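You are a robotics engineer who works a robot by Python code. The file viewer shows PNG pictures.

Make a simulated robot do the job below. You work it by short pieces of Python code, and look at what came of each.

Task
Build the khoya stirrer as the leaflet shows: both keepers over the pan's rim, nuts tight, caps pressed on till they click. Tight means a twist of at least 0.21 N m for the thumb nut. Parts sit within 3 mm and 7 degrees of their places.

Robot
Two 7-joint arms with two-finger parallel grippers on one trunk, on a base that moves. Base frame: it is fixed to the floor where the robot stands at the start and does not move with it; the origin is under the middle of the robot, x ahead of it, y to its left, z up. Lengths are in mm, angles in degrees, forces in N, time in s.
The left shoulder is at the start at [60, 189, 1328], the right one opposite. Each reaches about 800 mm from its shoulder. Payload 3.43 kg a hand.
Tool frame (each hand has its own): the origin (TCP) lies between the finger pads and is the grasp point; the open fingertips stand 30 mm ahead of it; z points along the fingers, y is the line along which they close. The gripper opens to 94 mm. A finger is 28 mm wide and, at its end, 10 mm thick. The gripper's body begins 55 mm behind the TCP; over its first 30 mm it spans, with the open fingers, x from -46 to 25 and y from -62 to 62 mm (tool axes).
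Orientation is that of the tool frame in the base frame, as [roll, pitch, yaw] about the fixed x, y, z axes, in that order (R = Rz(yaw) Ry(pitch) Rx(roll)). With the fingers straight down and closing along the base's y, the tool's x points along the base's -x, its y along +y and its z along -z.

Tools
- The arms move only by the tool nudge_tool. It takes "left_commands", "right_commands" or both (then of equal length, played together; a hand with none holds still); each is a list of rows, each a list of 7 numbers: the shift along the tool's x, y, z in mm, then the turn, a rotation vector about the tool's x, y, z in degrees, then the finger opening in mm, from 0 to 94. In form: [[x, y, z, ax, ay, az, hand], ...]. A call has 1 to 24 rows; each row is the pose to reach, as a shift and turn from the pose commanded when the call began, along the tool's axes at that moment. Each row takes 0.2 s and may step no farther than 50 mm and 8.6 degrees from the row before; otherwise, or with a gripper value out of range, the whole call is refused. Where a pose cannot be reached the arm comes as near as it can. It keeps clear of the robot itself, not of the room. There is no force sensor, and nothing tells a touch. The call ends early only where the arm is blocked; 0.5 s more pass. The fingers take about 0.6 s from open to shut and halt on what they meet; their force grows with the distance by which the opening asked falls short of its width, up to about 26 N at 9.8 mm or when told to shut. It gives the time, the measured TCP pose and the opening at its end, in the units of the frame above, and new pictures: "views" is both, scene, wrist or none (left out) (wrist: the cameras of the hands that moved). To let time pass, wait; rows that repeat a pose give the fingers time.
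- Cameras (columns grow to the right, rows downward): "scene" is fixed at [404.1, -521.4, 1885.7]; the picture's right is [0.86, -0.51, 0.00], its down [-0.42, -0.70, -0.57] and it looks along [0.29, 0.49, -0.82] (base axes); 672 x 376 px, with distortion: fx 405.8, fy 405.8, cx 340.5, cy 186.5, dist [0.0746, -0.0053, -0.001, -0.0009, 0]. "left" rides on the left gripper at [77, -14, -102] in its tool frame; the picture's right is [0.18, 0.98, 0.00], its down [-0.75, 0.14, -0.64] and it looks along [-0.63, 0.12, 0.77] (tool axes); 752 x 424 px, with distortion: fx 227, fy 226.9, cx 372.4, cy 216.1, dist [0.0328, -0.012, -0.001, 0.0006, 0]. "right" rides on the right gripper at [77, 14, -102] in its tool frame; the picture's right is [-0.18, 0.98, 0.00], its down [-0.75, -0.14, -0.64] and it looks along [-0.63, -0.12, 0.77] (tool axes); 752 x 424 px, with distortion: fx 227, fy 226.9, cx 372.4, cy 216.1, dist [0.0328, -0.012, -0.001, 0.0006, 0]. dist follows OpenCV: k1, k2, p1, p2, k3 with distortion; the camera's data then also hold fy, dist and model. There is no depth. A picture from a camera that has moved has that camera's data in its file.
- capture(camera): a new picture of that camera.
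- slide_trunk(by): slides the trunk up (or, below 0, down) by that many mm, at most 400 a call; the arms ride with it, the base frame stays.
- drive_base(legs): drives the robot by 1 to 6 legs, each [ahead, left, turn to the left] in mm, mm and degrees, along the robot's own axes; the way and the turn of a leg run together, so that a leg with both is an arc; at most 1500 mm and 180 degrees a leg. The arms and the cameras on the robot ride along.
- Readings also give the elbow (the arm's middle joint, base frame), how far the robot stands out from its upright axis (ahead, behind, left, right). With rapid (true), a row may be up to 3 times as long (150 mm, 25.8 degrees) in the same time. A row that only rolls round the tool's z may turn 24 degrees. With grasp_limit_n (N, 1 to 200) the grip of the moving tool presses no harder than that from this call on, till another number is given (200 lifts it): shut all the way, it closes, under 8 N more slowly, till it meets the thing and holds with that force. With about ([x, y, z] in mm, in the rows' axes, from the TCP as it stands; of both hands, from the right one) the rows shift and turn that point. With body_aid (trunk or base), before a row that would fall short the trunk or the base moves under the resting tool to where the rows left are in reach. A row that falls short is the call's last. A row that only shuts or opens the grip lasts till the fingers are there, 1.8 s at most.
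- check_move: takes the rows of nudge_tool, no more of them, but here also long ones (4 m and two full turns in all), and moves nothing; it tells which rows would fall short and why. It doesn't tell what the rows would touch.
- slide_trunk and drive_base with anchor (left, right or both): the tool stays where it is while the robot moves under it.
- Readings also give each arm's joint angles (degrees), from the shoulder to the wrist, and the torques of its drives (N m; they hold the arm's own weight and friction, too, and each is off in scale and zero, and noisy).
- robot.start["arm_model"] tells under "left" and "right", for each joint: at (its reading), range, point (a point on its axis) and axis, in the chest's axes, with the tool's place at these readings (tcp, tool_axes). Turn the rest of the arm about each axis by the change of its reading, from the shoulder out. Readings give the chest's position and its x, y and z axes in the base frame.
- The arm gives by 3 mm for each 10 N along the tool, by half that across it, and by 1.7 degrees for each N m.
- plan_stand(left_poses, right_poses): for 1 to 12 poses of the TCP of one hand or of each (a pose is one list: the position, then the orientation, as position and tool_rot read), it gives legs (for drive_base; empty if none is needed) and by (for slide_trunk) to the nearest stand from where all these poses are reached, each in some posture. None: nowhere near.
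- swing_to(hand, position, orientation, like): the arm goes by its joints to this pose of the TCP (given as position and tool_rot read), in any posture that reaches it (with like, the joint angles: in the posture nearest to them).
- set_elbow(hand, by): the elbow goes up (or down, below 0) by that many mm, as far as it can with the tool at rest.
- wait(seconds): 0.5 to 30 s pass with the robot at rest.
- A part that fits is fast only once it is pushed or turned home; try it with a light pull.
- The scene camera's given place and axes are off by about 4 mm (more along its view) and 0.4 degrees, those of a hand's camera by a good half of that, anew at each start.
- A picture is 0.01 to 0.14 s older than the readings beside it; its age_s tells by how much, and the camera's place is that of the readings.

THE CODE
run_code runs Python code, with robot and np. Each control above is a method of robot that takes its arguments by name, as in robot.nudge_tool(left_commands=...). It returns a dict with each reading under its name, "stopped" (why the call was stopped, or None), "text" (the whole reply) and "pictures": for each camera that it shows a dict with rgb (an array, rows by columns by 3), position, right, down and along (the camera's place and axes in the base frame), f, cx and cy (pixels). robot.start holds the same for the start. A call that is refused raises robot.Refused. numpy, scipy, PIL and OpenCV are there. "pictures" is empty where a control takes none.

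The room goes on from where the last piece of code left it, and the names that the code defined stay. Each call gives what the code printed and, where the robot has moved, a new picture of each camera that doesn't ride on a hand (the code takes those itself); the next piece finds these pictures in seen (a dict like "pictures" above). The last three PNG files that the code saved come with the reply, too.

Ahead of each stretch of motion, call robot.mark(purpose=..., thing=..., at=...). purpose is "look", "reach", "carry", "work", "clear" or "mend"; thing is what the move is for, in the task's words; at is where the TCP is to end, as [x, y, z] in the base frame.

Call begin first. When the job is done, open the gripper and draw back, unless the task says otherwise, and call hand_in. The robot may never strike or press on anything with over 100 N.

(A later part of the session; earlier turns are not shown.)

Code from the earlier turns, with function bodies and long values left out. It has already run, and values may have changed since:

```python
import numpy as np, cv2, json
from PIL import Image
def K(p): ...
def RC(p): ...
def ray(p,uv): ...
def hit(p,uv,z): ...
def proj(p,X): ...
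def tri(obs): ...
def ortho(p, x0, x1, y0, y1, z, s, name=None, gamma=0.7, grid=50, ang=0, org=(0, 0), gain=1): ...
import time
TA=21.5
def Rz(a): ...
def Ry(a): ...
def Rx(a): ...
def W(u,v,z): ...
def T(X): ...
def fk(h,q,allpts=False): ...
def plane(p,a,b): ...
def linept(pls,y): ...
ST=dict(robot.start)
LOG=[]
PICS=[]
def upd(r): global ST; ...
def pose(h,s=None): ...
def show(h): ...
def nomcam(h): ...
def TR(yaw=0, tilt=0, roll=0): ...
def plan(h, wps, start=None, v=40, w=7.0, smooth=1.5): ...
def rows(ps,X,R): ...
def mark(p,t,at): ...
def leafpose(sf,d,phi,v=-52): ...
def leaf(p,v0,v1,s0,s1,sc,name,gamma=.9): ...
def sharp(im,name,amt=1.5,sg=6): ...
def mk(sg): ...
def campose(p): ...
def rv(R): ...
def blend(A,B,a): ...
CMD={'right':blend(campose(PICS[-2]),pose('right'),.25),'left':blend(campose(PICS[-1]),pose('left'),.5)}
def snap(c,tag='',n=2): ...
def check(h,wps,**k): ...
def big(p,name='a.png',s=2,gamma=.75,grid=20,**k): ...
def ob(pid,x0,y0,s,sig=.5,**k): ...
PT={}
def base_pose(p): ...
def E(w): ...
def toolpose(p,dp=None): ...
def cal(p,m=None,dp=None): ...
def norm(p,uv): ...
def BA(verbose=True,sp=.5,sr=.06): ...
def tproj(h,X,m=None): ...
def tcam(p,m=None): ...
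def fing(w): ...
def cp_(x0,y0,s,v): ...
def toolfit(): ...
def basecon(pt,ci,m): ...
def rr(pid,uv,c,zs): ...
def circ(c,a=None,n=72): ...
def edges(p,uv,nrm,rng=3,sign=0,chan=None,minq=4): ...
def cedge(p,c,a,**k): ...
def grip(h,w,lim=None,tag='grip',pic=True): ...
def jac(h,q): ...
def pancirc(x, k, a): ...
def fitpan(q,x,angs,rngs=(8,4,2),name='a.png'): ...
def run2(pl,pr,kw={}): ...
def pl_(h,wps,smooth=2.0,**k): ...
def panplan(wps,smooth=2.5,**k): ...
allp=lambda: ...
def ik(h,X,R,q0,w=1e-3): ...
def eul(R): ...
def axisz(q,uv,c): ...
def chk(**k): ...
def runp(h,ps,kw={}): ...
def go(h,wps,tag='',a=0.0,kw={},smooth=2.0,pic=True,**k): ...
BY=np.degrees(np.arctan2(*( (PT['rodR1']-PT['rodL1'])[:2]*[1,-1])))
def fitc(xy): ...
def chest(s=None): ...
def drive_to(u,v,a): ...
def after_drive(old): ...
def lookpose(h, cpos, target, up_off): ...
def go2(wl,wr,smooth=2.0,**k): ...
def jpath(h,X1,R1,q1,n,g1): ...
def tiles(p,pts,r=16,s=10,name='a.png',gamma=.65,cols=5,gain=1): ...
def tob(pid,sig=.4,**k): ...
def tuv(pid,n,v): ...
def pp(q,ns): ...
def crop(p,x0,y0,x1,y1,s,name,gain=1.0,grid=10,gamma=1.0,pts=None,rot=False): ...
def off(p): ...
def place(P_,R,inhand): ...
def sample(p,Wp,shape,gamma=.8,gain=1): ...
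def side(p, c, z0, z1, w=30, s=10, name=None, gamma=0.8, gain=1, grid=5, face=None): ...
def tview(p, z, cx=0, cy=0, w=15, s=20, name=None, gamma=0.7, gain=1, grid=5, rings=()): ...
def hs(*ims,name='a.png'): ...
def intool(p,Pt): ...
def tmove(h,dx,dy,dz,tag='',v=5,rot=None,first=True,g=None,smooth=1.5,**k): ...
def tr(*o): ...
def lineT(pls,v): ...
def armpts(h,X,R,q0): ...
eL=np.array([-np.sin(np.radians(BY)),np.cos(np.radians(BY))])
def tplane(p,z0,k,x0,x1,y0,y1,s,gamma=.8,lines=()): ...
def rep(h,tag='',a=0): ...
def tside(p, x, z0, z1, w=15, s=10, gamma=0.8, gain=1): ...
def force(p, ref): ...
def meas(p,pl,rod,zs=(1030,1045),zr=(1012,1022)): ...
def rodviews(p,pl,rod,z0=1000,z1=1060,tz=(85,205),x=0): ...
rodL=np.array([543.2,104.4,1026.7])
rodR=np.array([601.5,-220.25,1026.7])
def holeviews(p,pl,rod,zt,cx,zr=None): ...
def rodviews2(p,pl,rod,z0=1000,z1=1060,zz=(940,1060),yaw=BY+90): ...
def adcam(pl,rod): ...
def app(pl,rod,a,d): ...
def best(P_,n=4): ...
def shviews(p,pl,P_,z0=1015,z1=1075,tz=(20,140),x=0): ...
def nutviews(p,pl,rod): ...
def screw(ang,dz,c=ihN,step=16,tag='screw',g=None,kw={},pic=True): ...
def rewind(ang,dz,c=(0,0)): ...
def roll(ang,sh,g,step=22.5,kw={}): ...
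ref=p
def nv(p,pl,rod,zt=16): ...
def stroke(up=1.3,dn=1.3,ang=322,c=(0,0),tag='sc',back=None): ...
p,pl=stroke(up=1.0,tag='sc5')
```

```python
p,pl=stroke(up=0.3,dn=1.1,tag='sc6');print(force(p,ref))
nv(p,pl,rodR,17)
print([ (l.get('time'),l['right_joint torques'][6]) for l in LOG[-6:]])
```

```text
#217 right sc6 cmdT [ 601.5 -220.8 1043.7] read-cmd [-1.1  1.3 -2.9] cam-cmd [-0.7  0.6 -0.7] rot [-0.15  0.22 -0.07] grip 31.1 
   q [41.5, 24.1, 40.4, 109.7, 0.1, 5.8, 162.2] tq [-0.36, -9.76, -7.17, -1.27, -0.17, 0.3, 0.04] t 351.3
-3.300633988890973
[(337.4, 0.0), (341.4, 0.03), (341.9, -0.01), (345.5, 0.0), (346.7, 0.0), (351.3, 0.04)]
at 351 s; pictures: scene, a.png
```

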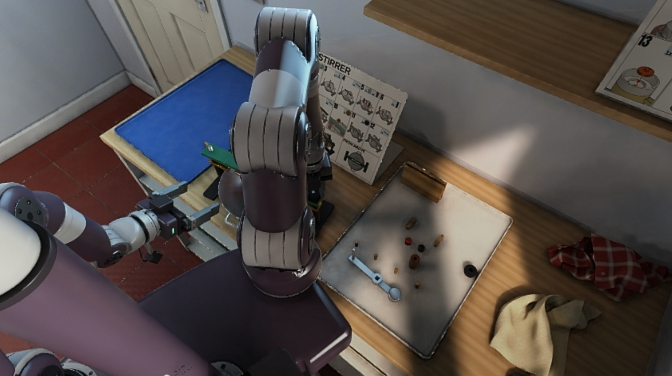

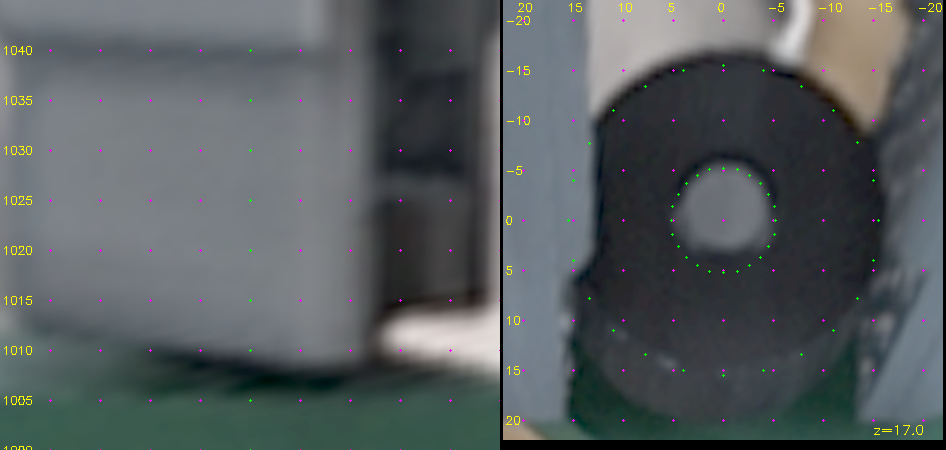

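```python
def fixed(pl,base):
    q=dict(cal(base));q['rgb']=pl['rgb'];return q
ids=[q['id'] for q in PICS[206:] if q['cam']=='left'];print(ids)
ims=[side(fixed(PICS[i],PICS[218]),rodR-12*np.append(eL[:2],0),1000,1040,w=14,s=9,face=BY+90,gamma=.55) for i in (208,212,214,216,218)]
hs(*ims,name='a.png')
ims=[tview(PICS[i],z,0,0,w=12,s=11,gamma=.5) for i,z in ((207,16.3),(211,14),(213,15.3),(215,16.3),(217,16.5))]
hs(*ims,name='b.png')
```

```text
[206, 208, 210, 212, 214, 216, 218]
at 351 s; pictures: a.png, b.png
```

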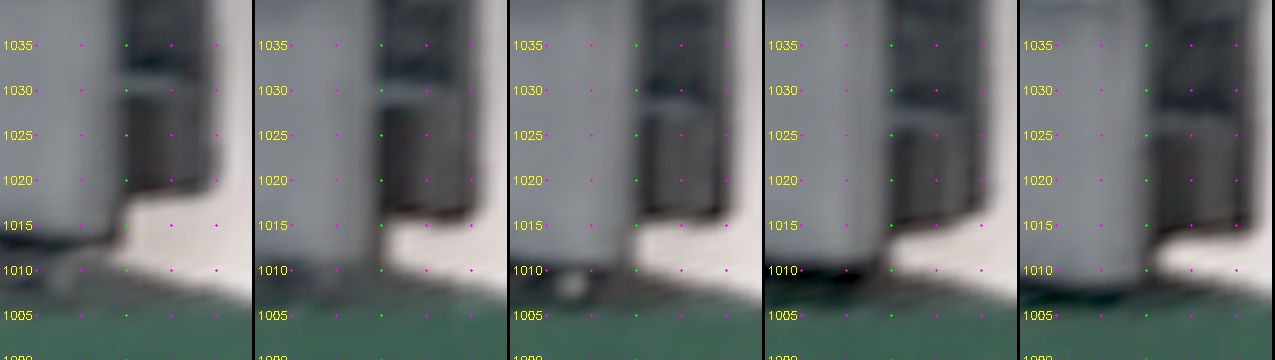

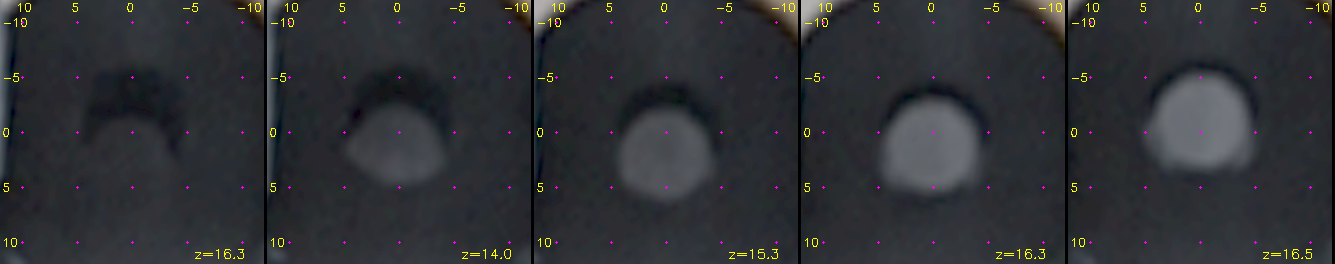

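```python
grip('right',40,pic=False)
roll(-200,[0,0,-0.6],40)
grip('right',0,pic=False);p0=snap('right');print(ST['right_joint angles'],ST['right_joint torques'])
roll(90,[0,0,0.3],0,step=18)
print(ST['right_joint angles'],ST['right_joint torques'])
time.sleep(.6);p=rep('right','sc7');pl=snap('left')
hs(tview(p0,17,0,0,w=25,s=11,gamma=.45),tview(p,17,0,0,w=25,s=11,gamma=.45),name='a.png')
```

```text
[41.4, 23.8, 40.7, 109.6, -1.9, 5.8, -36.0] [0.43, -9.26, -5.73, -0.54, 0.19, 0.27, 0.29]
[41.6, 22.9, 41.9, 108.8, 0.2, 6.4, 51.3] [-0.37, -10.32, -7.45, -1.5, 0.29, -0.26, 0.37]
#220 right sc7 cmdT [ 601.5 -220.8 1044. ] read-cmd [ 0.4 -0.2 -0.9] cam-cmd [-0.7 -0.2 -0.3] rot [-0.19  0.09  0.48] grip 29.6 
   q [41.6, 22.9, 41.9, 108.8, 0.2, 6.4, 51.3] tq [-0.37, -10.32, -7.45, -1.5, 0.29, -0.26, 0.37] t 357.5
at 358 s; pictures: scene, a.png
```

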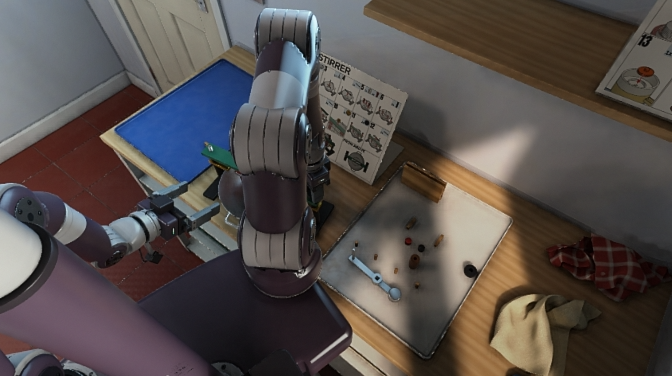

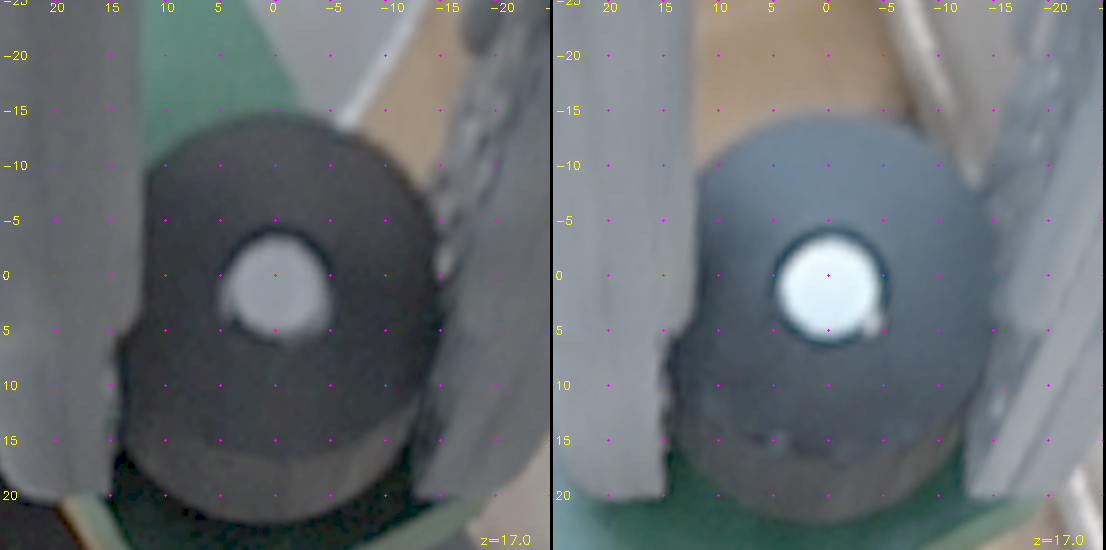

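```python
X,R=CMD['right']
mark('clear','thumb nut',X+[0,0,35])
grip('right',44,lim=200,pic=False)
Rk=TR(90);Xk=W(733.1,-638.0,881.3+16)
mark('reach','thumb nut',Xk)
print(np.degrees(np.arctan2(*(T(-R[:,0])[[1,0]]))))
wps=[(X+[0,0,32],R,44),(W(650,-370,1060),TR(25),44),(W(715,-580,1000),TR(80),44),(Xk+[0,0,55],Rk,44,30),(Xk+[0,0,24],Rk,44,12)]
p=go('right',wps,'nu6',a=.5);pl=snap('left')
c=intool(p,PT['nut2']);print(c)
tview(p,c[2],0,0,w=40,s=11,name='b.png',rings=[(c[0],c[1],5.25),(c[0],c[1],15.5)],gamma=.6)
side(cal(pl),rodR+20*np.append(eL[:2],0),940,1040,w=60,s=7,face=BY+90,name='a.png',gamma=.6)
```

```text
-19.826812187811328
#222 right nu6 cmdT [ 733.1 -638.   921.3] read-cmd [ 1.2 -0.   0. ] cam-cmd [1.2 2.4 1.1] rot [ 0.06 -0.16 -0.06] grip 43.6 
   q [109.1, 67.5, 24.1, 61.9, 0.3, 26.3, -125.4] tq [0.47, -14.41, -8.13, -3.16, 0.13, 0.04, 0.0] t 363.9
[ 2.22  1.29 40.57]
at 364 s; pictures: scene, b.png, a.png
```

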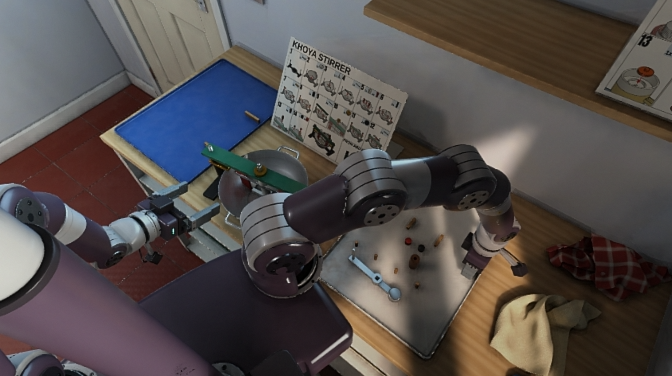

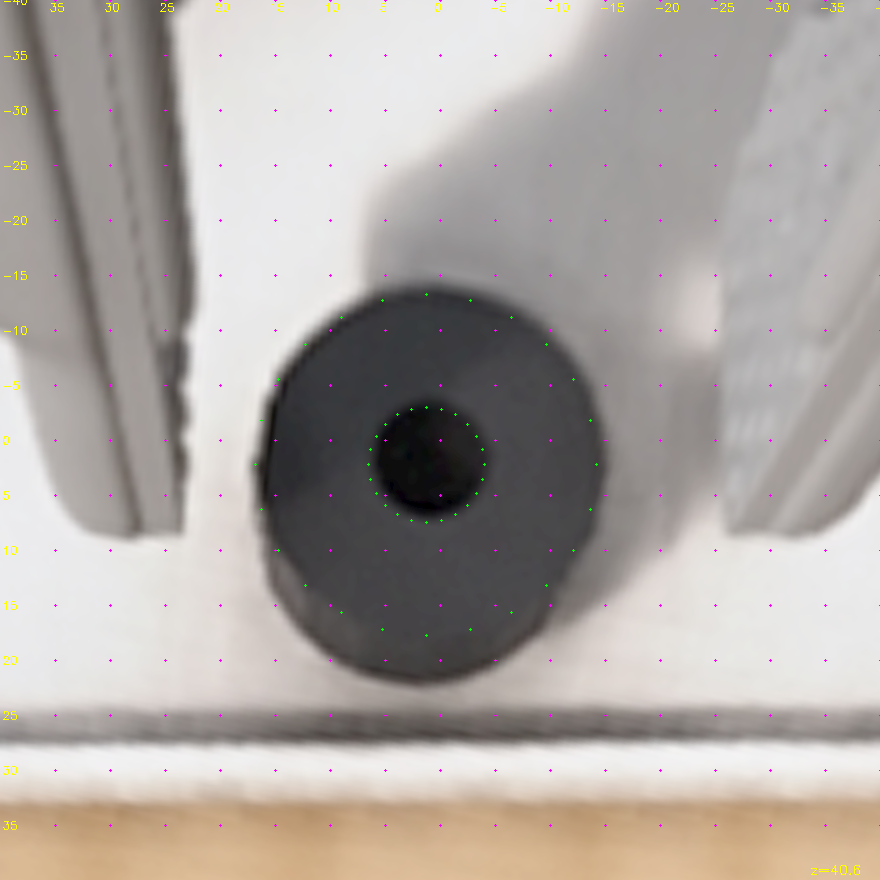

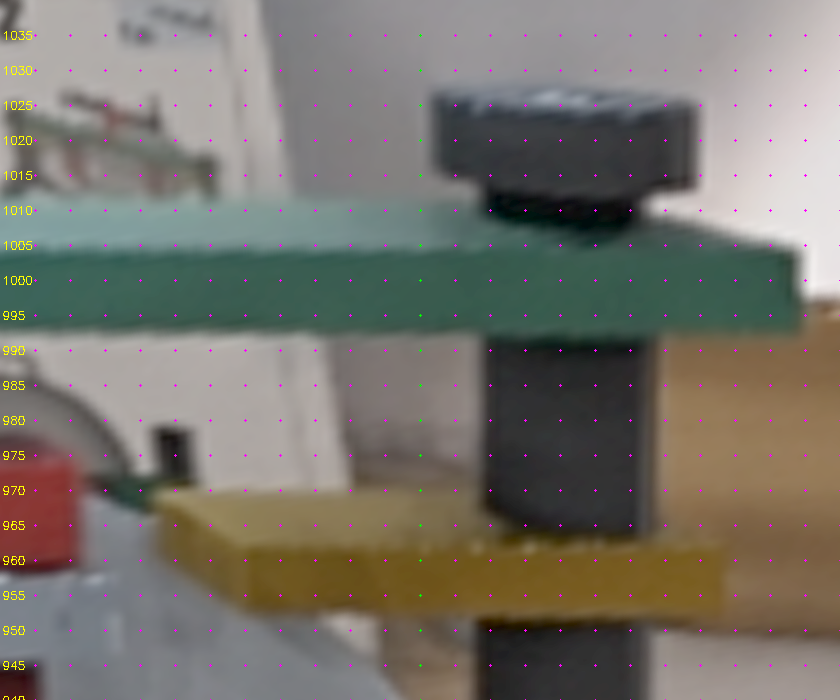

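```python
ref=p
p=tmove('right',0.7,0.6,24,'nu7',v=9);print(force(p,ref))
p=grip('right',0)
tview(p,16.5,0,0,w=28,s=14,name='b.png',rings=[(0,0,5.25),(0,0,15.5)],gamma=.5)
```

```text
#224 right nu7 cmdT [ 733.5 -637.6  897.8] read-cmd [-1.1  0.2 -0.1] cam-cmd [0.2 1.3 0.3] rot [ 0.05 -0.15 -0.16] grip 43.6 
   q [109.2, 72.1, 23.3, 58.4, 0.3, 26.0, -125.5] tq [0.39, -14.5, -8.13, -3.1, 0.02, 0.06, 0.02] t 365.3
-0.09898746967382097
#225 grip grip 30.9 read-cmd [-0.9 -0.4 -0.6] cam-cmd [ 0.  -0.1  0.4] tq [0.12, -14.88, -8.14, -2.54, 0.06, -0.02, 0.02] t 366.1
at 366 s; pictures: scene, b.png
```

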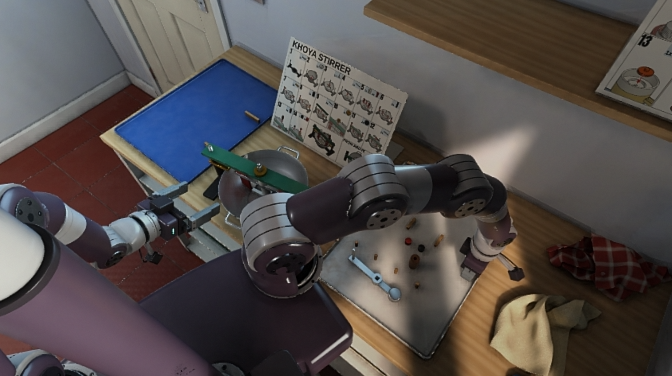

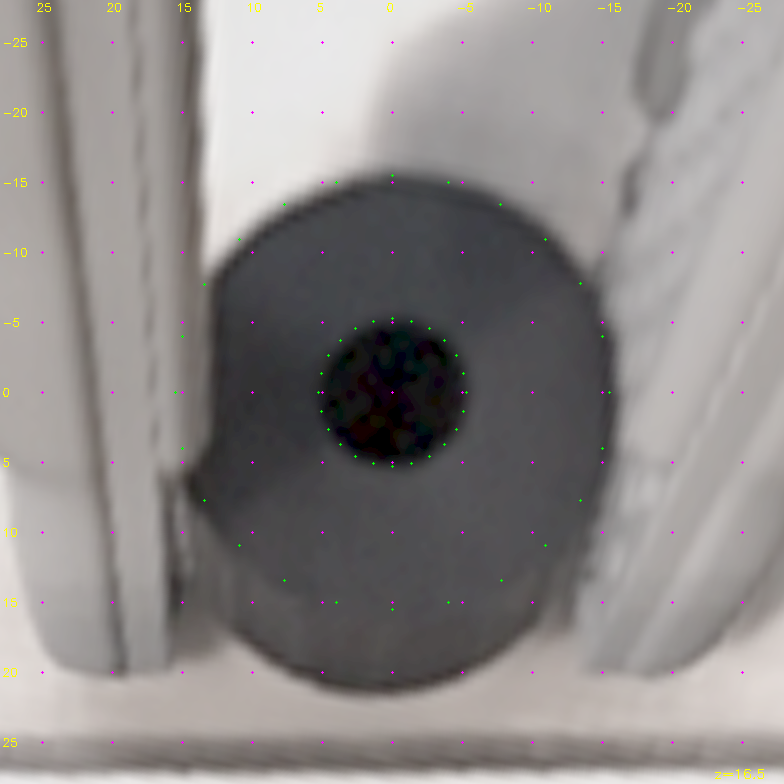

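```python
X,R=CMD['right']
RN=TR(150);ihN=np.array([0.1,-0.15,32.5])
Xh=place(W(*rodL)+[0,0,4.5],RN,ihN)
mark('carry','thumb nut',Xh-[0,0,16])
wps=[(X+[0,0,60],R,0),(W(685,-420,1060),TR(105),0),(W(610,-130,1108),TR(130),0),(W(550,80,1098),TR(149),0),(Xh+[0,0,20],RN,0,18),(Xh,RN,0,7)]
p=go('right',wps,'nu8',a=.5); pl=snap('left')
def nutviews2(p,pl,rod):
    c=intool(p,rod);print('in tool',c.round(2))
    a=side(cal(pl),rod,1000,1060,w=25,s=10,face=BY+90,gamma=.6)
    b=ortho(cal(p),-30,30,-30,30,1008.6,10,grid=5,ang=TA+BY,org=W(*rod)[:2],gamma=.55)
    hs(a,b,name='a.png')
    hs(np.array(Image.fromarray(tside(p,0,20,100,w=25,s=10,gamma=.5))),name='b.png')
nutviews2(p,pl,rodL)
```

```text
#226 right nu8 cmdT [ 543.   104.3 1063.7] read-cmd [-2.6 -0.  -2.5] cam-cmd [-1.8 -0.4 -2.6] rot [-0.1   0.13  0.12] grip 30.9 
   q [4.8, 55.7, 17.2, 62.2, 0.1, 44.9, -81.1] tq [-0.23, -15.82, -9.36, -3.89, 0.04, 0.1, -0.02] t 373.5
in tool [ 1.76 -1.42 34.59]
at 374 s; pictures: scene, a.png, b.png
```

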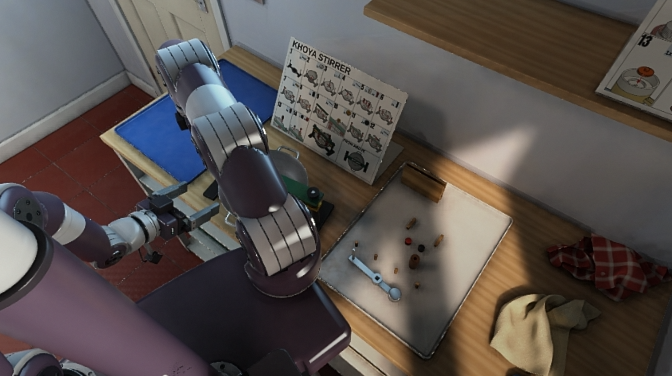

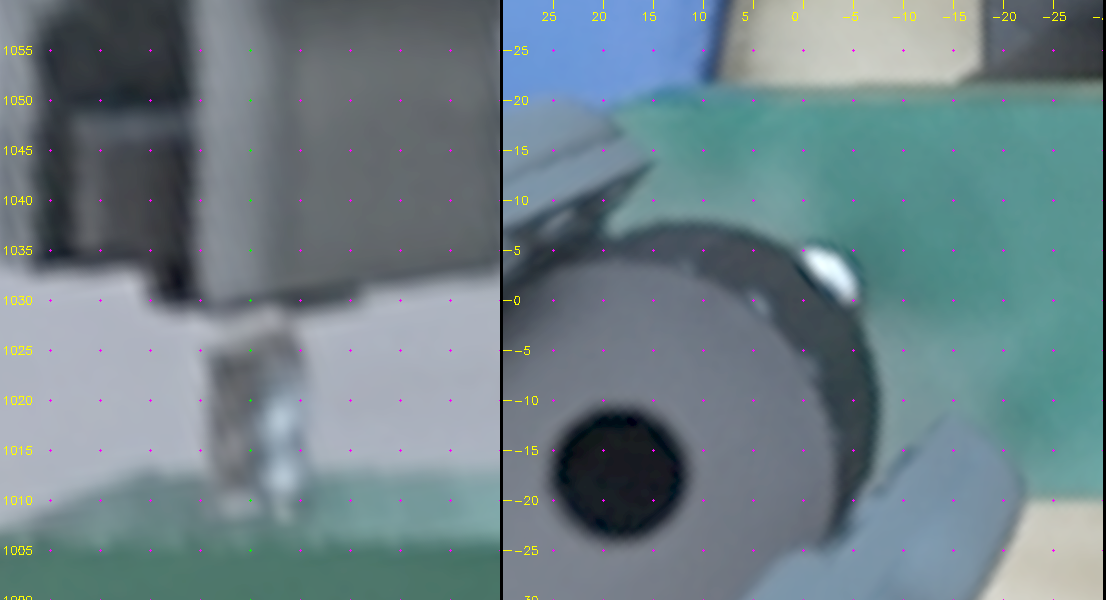

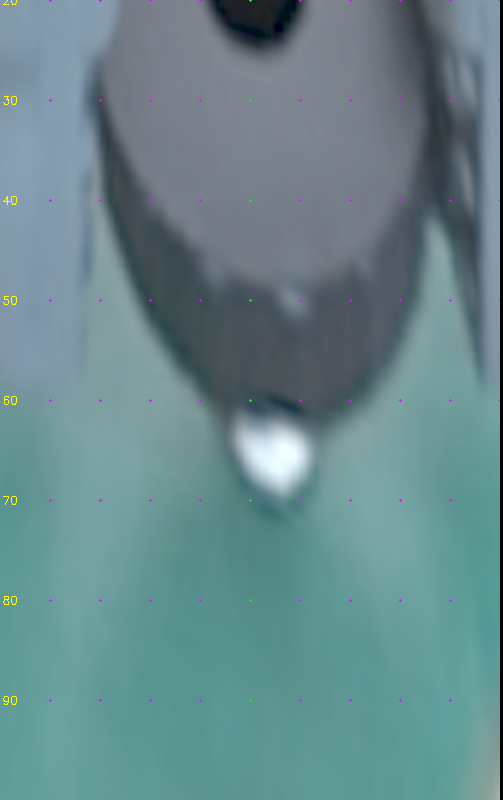

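```python
ref=p
X,R=CMD['right'];d=Rz(TA+BY)@[1.3,0.05,0]
p=go('right',[(X+d,R,0,2),(X+d-[0,0,6],R,0,3)],'nu9',smooth=1.2); pl=snap('left');print(force(p,ref))
nutviews2(p,pl,rodL)
```

```text
#228 right nu9 cmdT [ 542.6  104.4 1055.6] read-cmd [-0.4  0.4  1. ] cam-cmd [-0.7  1.1  0.4] rot [0.07 0.13 0.12] grip 30.9 
   q [4.9, 56.7, 17.1, 61.5, 0.1, 44.7, -81.2] tq [0.14, -15.36, -9.23, -3.88, 0.07, -0.03, 0.02] t 374.6
0.6382513205286228
in tool [ 1.13 -0.08 29.33]
at 375 s; pictures: scene, a.png, b.png
```

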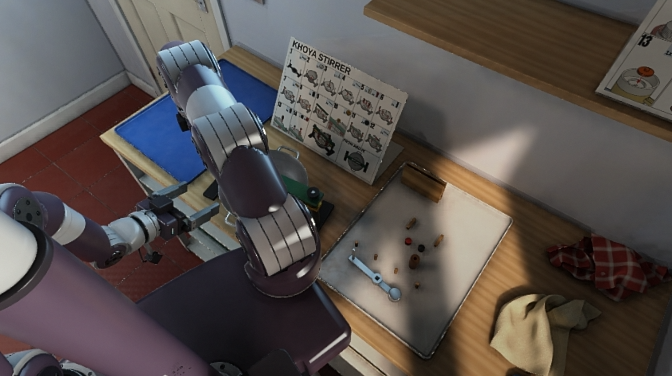

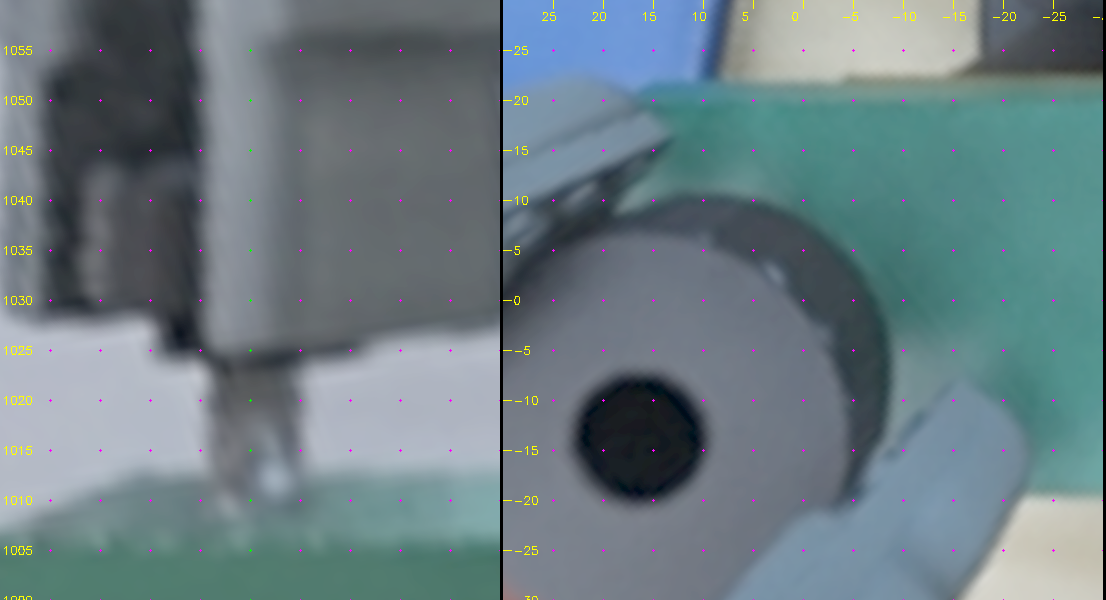

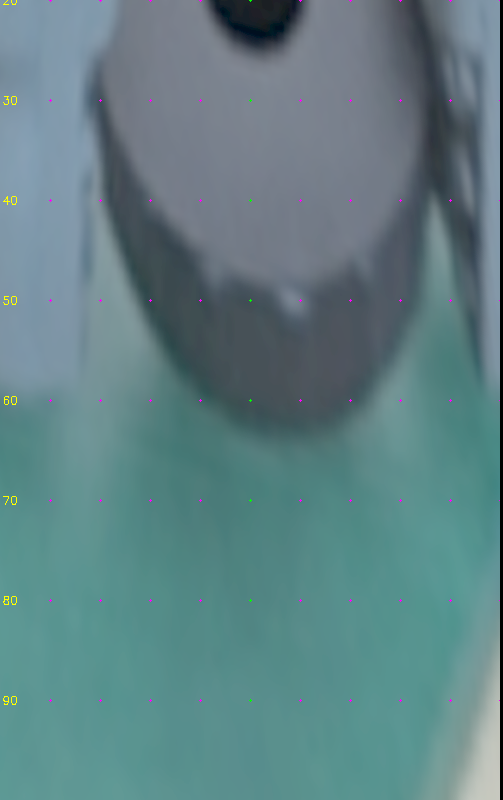

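```python
X,R=CMD['right'];d=Rz(TA+BY)@[0.1,0.35,0]
p=go('right',[(X+d-[0,0,10.7],R,0,3.5)],'nu10',smooth=1.2); pl=snap('left');print(force(p,ref))
nv(p,pl,rodL,16.5)
```

```text
#230 right nu10 cmdT [ 542.6  104.8 1044.9] read-cmd [1.1 0.3 2.9] cam-cmd [-0.6  1.6  2.9] rot [0.06 0.31 0.02] grip 30.7 
   q [5.0, 58.2, 17.0, 60.4, 0.2, 44.5, -81.4] tq [1.01, -13.12, -7.79, -3.02, -0.33, 0.2, 0.07] t 375.9
4.815097560592211
at 376 s; pictures: scene, a.png
```

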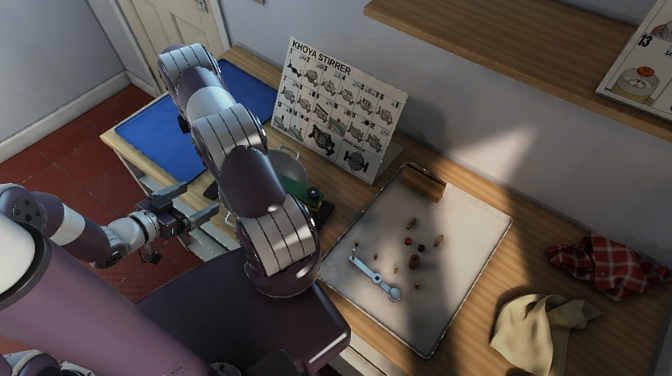

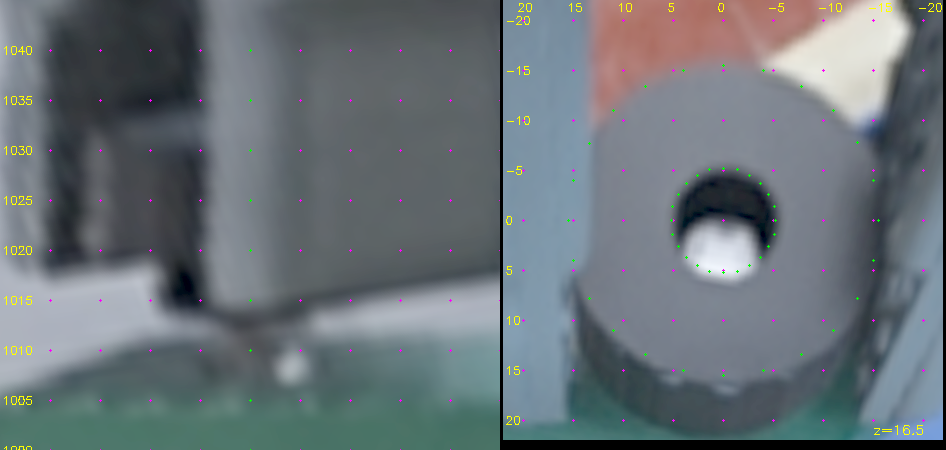

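```python
mark('work','thumb nut',CMD['right'][0]-[0,0,4])
roll(243,[0,0,0.9],0,step=20)
time.sleep(.6);p=rep('right','sd1');pl=snap('left');print(force(p,ref))
nv(p,pl,rodL,16.5)
```

```text
#232 right sd1 cmdT [ 542.6  104.8 1044. ] read-cmd [ 0.4 -1.9  2.6] cam-cmd [ 0.7 -2.4  3.3] rot [-0.09 -0.07  0.  ] grip 30.7 
   q [4.9, 57.8, 18.0, 59.9, -0.3, 44.2, 162.2] tq [-0.88, -13.36, -8.15, -3.51, 0.28, -0.49, 0.05] t 379.2
4.000231907642086
at 379 s; pictures: scene, a.png
```

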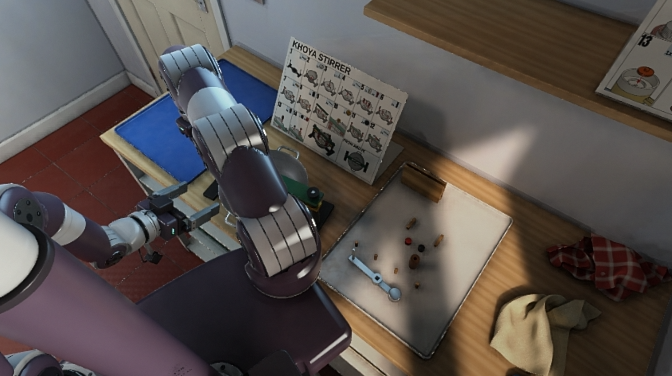

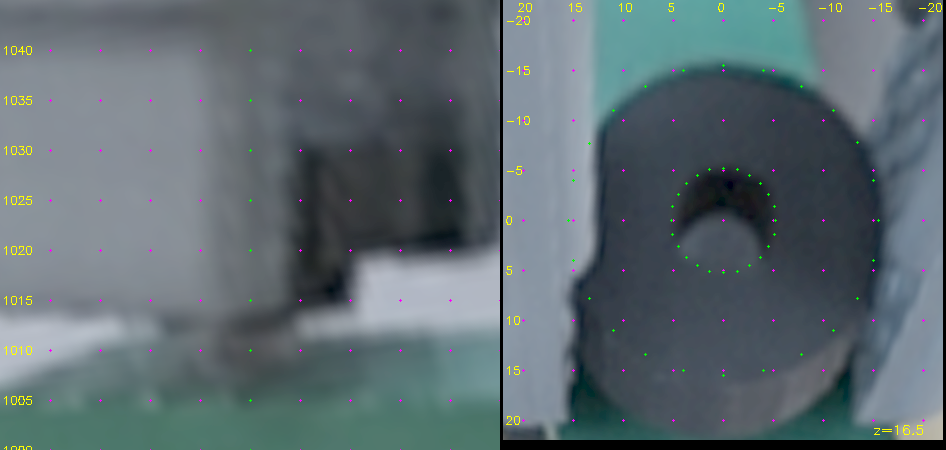

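```python
grip('right',40,lim=18,pic=False)
roll(-323,[0,0,-2.0],40)
grip('right',0,pic=False)
roll(323,[0,0,1.3],0,step=20)
time.sleep(.6);p=rep('right','sd2');ims=[tview(p,16,0,0,w=18,s=10,gamma=.5)]
for k,up in enumerate((1.0,0.8)):
    if abs(ST['right_joint torques'][6])>0.2: break
    p,pl=stroke(up=up,ang=323,tag=f'sd{k+3}');ims.append(tview(p,16.5,0,0,w=18,s=10,gamma=.5))
hs(*ims,name='b.png');nv(p,pl,rodL,16.5)
```

```text
#234 right sd2 cmdT [ 542.6  104.8 1044.7] read-cmd [1.3 0.8 0.5] cam-cmd [1.5 0.8 0.8] rot [ 0.11  0.09 -0.17] grip 30.8 
   q [5.0, 58.2, 17.6, 60.2, 0.0, 43.9, 162.0] tq [-0.31, -15.66, -9.99, -4.39, 0.05, -0.21, 0.05] t 388.5
#235 right sd3 cmdT [ 542.6  104.8 1044.4] read-cmd [ 0.9 -0.1  1.4] cam-cmd [1.2 0.4 0.7] rot [-0.04  0.15 -0.27] grip 30.3 
   q [5.0, 57.5, 19.2, 58.7, 0.1, 44.6, 161.9] tq [0.69, -15.13, -8.29, -2.3, -0.14, 0.44, 0.03] t 397.5
#237 right sd4 cmdT [ 542.6  104.8 1043.9] read-cmd [ 1.  -0.8 -0.4] cam-cmd [ 0.4 -0.3  1.8] rot [ 0.12  0.23 -0.1 ] grip 28.7 
   q [5.1, 58.1, 17.6, 60.4, 0.2, 43.7, 161.6] tq [1.12, -15.58, -9.13, -3.56, -0.26, -0.1, 0.09] t 406.4
at 406 s; pictures: scene, b.png, a.png
```

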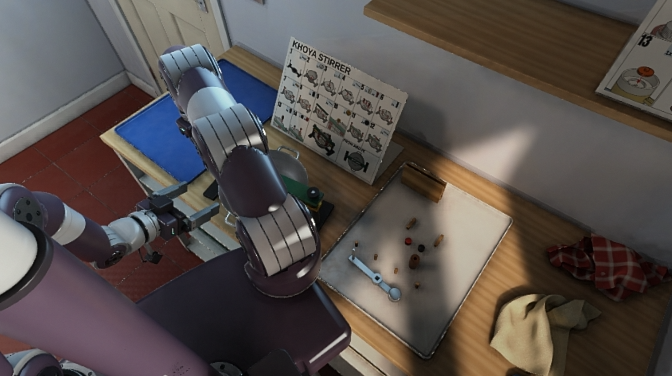

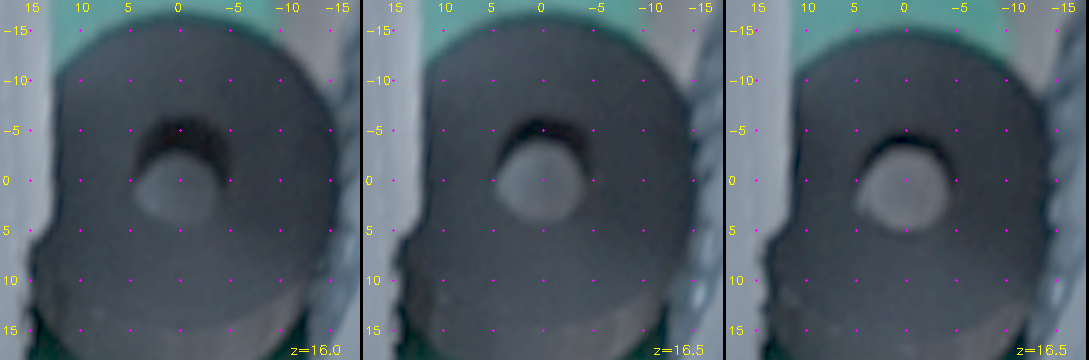

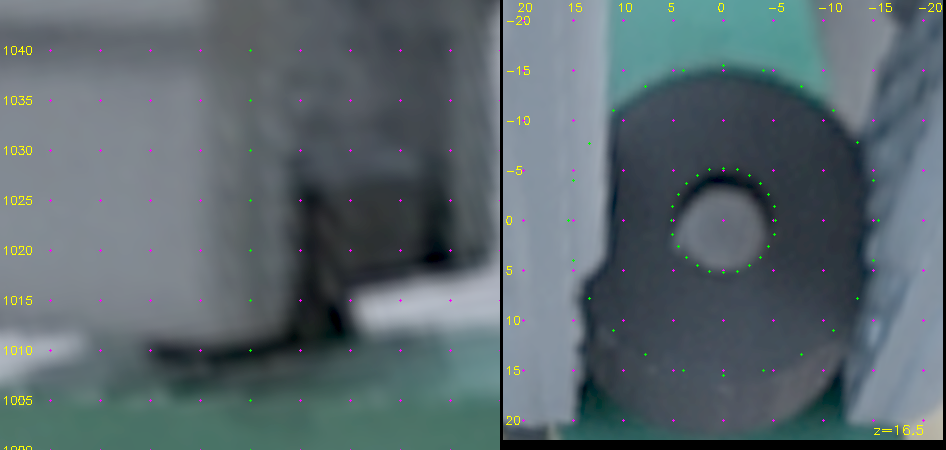

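```python
grip('right',40,pic=False)
roll(-323,[0,0,-0.5],40)
grip('right',0,pic=False);print(ST['right_grip_width'],ST['right_joint torques'])
tot=0
for ang,dz in ((190,0.7),(45,0.15),(45,0.15),(43,0.1)):
    roll(ang,[0,0,dz],0,step=20);tot+=ang
    print(tot,ST['right_grip_width'],ST['right_joint angles'][6],ST['right_joint torques'])
    if ST['right_joint torques'][6]>0.33: break
time.sleep(.6);p=rep('right','sd5');pl=snap('left');nv(p,pl,rodL,17)
```

```text
30.4 [0.7, -14.88, -8.83, -3.28, -0.15, 0.09, 0.04]
190 30.3 29.1 [0.06, -15.22, -9.56, -4.07, 0.01, -0.24, 0.01]
235 30.0 73.9 [-0.04, -15.25, -9.98, -4.36, 0.22, -0.15, 0.09]
280 31.2 118.5 [0.15, -15.75, -9.2, -3.88, 0.18, -0.34, 0.35]
#239 right sd5 cmdT [ 542.6  104.8 1043.4] read-cmd [ 1.1 -0.7  1.5] cam-cmd [ 1.4 -1.1  1.9] rot [-0.32  0.01  0.46] grip 31.2 
   q [4.9, 59.2, 15.8, 60.9, -0.2, 44.2, 118.5] tq [0.15, -15.75, -9.2, -3.88, 0.18, -0.34, 0.35] t 416.3
at 416 s; pictures: scene, a.png
```

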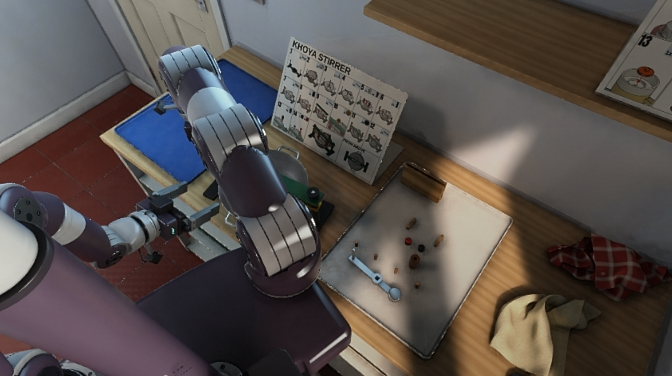

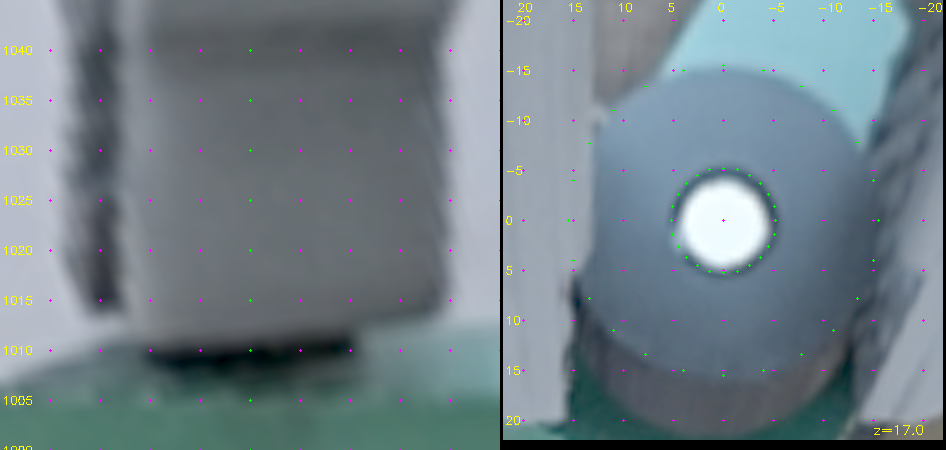

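```python
roll(15,[0,0,0],0,step=10)
print(ST['right_grip_width'],ST['right_joint angles'][6],ST['right_joint torques'])
time.sleep(.6);p=rep('right','sd6');pl=snap('left')
# the crank, from the best views so far
print(best(PT['crank'],8))
ims=[ortho(cal(i),520,620,-550,-350,881,5.5,grid=10,ang=TA,gamma=.6) for i in (116,199)]
Image.fromarray(np.vstack(ims)).save('a.png')
```

```text
30.7 134.1 [0.01, -15.89, -9.38, -4.03, 0.17, -0.43, 0.19]
#241 right sd6 cmdT [ 542.6  104.8 1043.4] read-cmd [ 1.3 -0.9  1.5] cam-cmd [ 1.6 -0.3  1.8] rot [-0.36 -0.02 -0.06] grip 30.7 
   q [4.9, 59.2, 15.9, 60.8, -0.3, 44.3, 134.1] tq [0.01, -15.89, -9.38, -4.03, 0.17, -0.43, 0.19] t 417.4
[(217, 197, 'nu2', array([ 737., -394.,  996.])), (217, 198, 'grip', array([ 737., -394.,  996.])), (221, 116, 'lg9', array([ 613., -344., 1064.])), (221, 117, 'grip', array([ 614., -344., 1064.])), (231, 195, 'nu1', array([ 737., -393., 1019.])), (242, 114, 'lg8', array([ 614., -345., 1088.])), (260, 101, 'lg2', array([ 613., -280., 1064.])), (260, 102, 'grip', array([ 613., -280., 1064.]))]
at 417 s; pictures: scene, a.png
```

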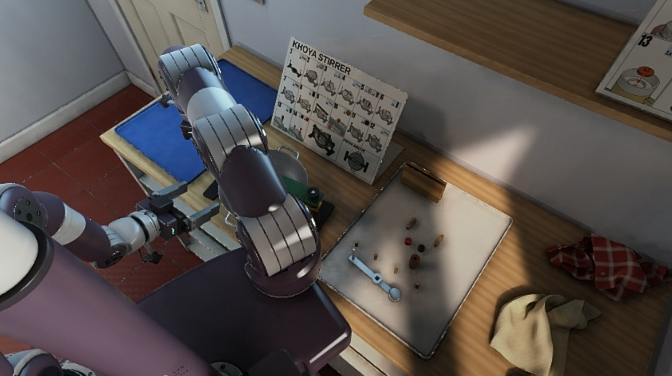

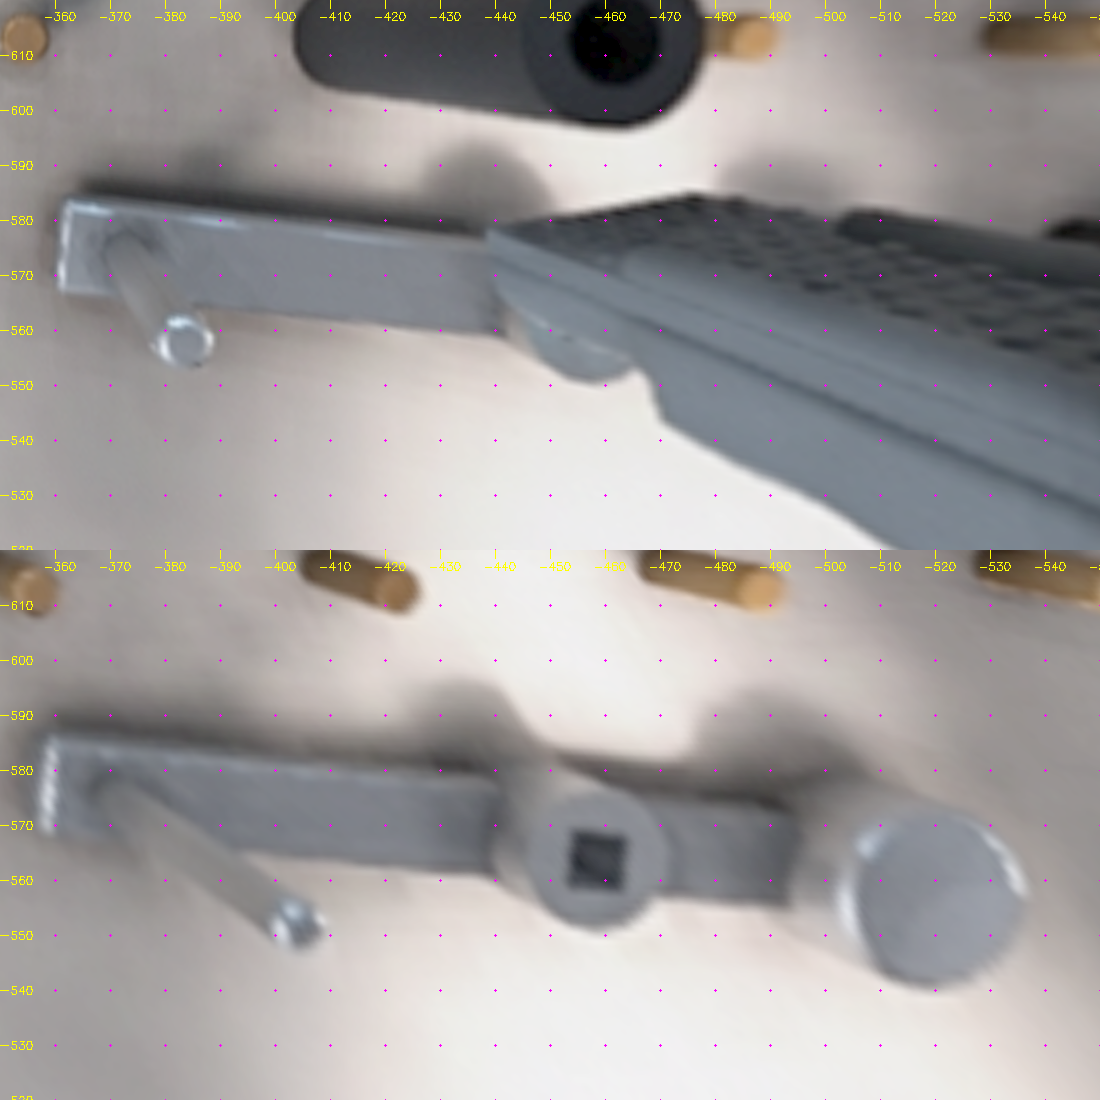

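```python
side(cal(197),np.array([567,-440]),850,935,w=100,s=6,face=84.8+180,name='a.png',gamma=.6)
ims=[ortho(cal(i),-12,12,-12,12,1036.3,20,grid=5,ang=TA+BY,org=W(572.2,-59)[:2] if False else W(572.2,-59,0)[:2],gamma=.8) for i in (176,178,193)]
hs(*ims,name='b.png')
```

```text
at 417 s; pictures: a.png, b.png
```

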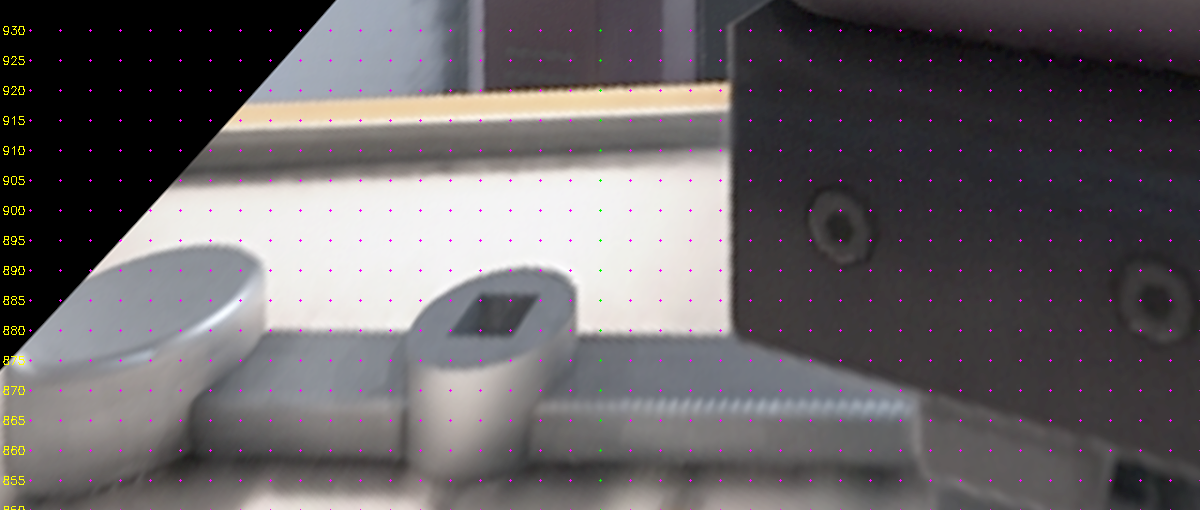

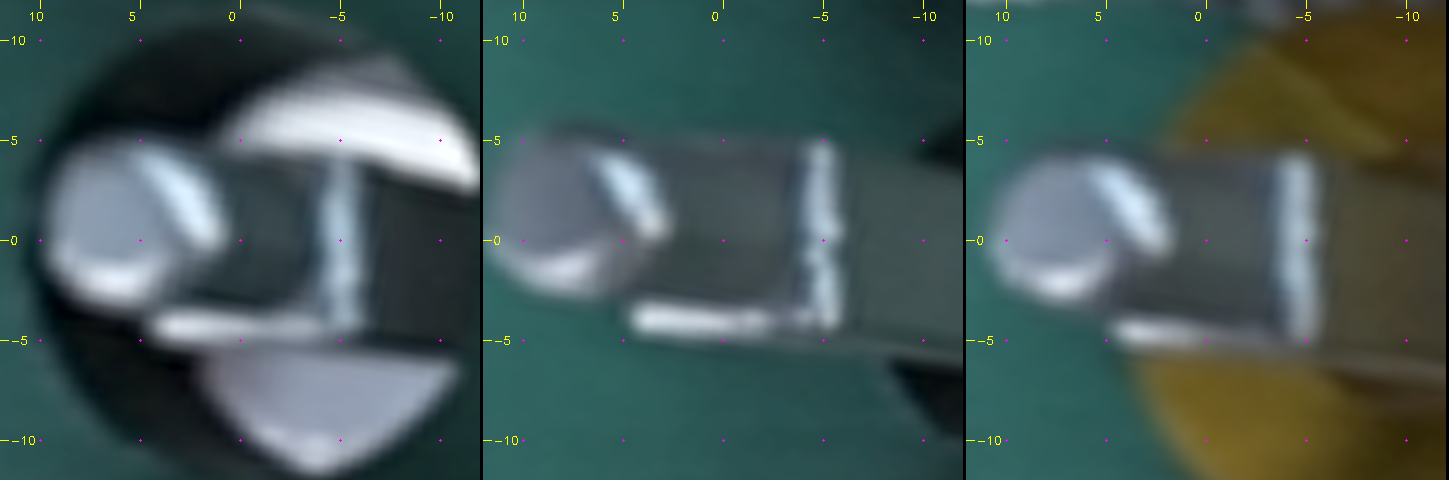

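```python
X,R=CMD['right']
mark('clear','thumb nut',X+[0,0,45])
grip('right',40,lim=200,pic=False)
y0=np.degrees(np.arctan2(*(T(-R[:,0])[[1,0]])));print(y0)
Rk=TR(84.8);Xk=place(W(564.8,-457.6,864),Rk,np.array([30,0,31.7]));print(T(Xk))
mark('reach','crank',Xk)
wps=[(X+[0,0,45],R,40),(W(565,0,1105),TR(-35),36),(W(590,-200,1095),TR(25),34),(W(572,-400,1020),TR(78),32),(Xk+[0,0,60],Rk,32,30),(Xk+[0,0,20],Rk,32,12)]
p=go('right',wps,'cr1',a=.5);pl=snap('left')
c=intool(p,[564.8,-457.6,882]);print(c)
hs(tview(p,c[2]+8.7,10,0,w=75,s=6,gamma=.6,grid=10),name='a.png')
hs(tview(p,c[2],30,0,w=20,s=20,gamma=.6),name='b.png')
side(cal(pl),rodL-20*np.append(eL[:2],0),940,1040,w=60,s=7,face=BY+90,name='c.png',gamma=.6)
```

```text
-64.92910842273197
[ 567.52 -427.72  895.7 ]
#243 right cr1 cmdT [ 567.5 -427.7  915.7] read-cmd [-0.4 -0.2  0.7] cam-cmd [-0.4  0.9  1.1] rot [ 0.07 -0.11 -0.16] grip 32.4 
   q [88.7, 16.5, 95.5, 67.9, -41.3, -0.1, -58.1] tq [0.03, -7.69, -5.16, -0.71, 0.09, 0.04, 0.08] t 425.5
[30.43 -0.44 34.57]
at 425 s; pictures: scene, a.png, b.png, c.png
```

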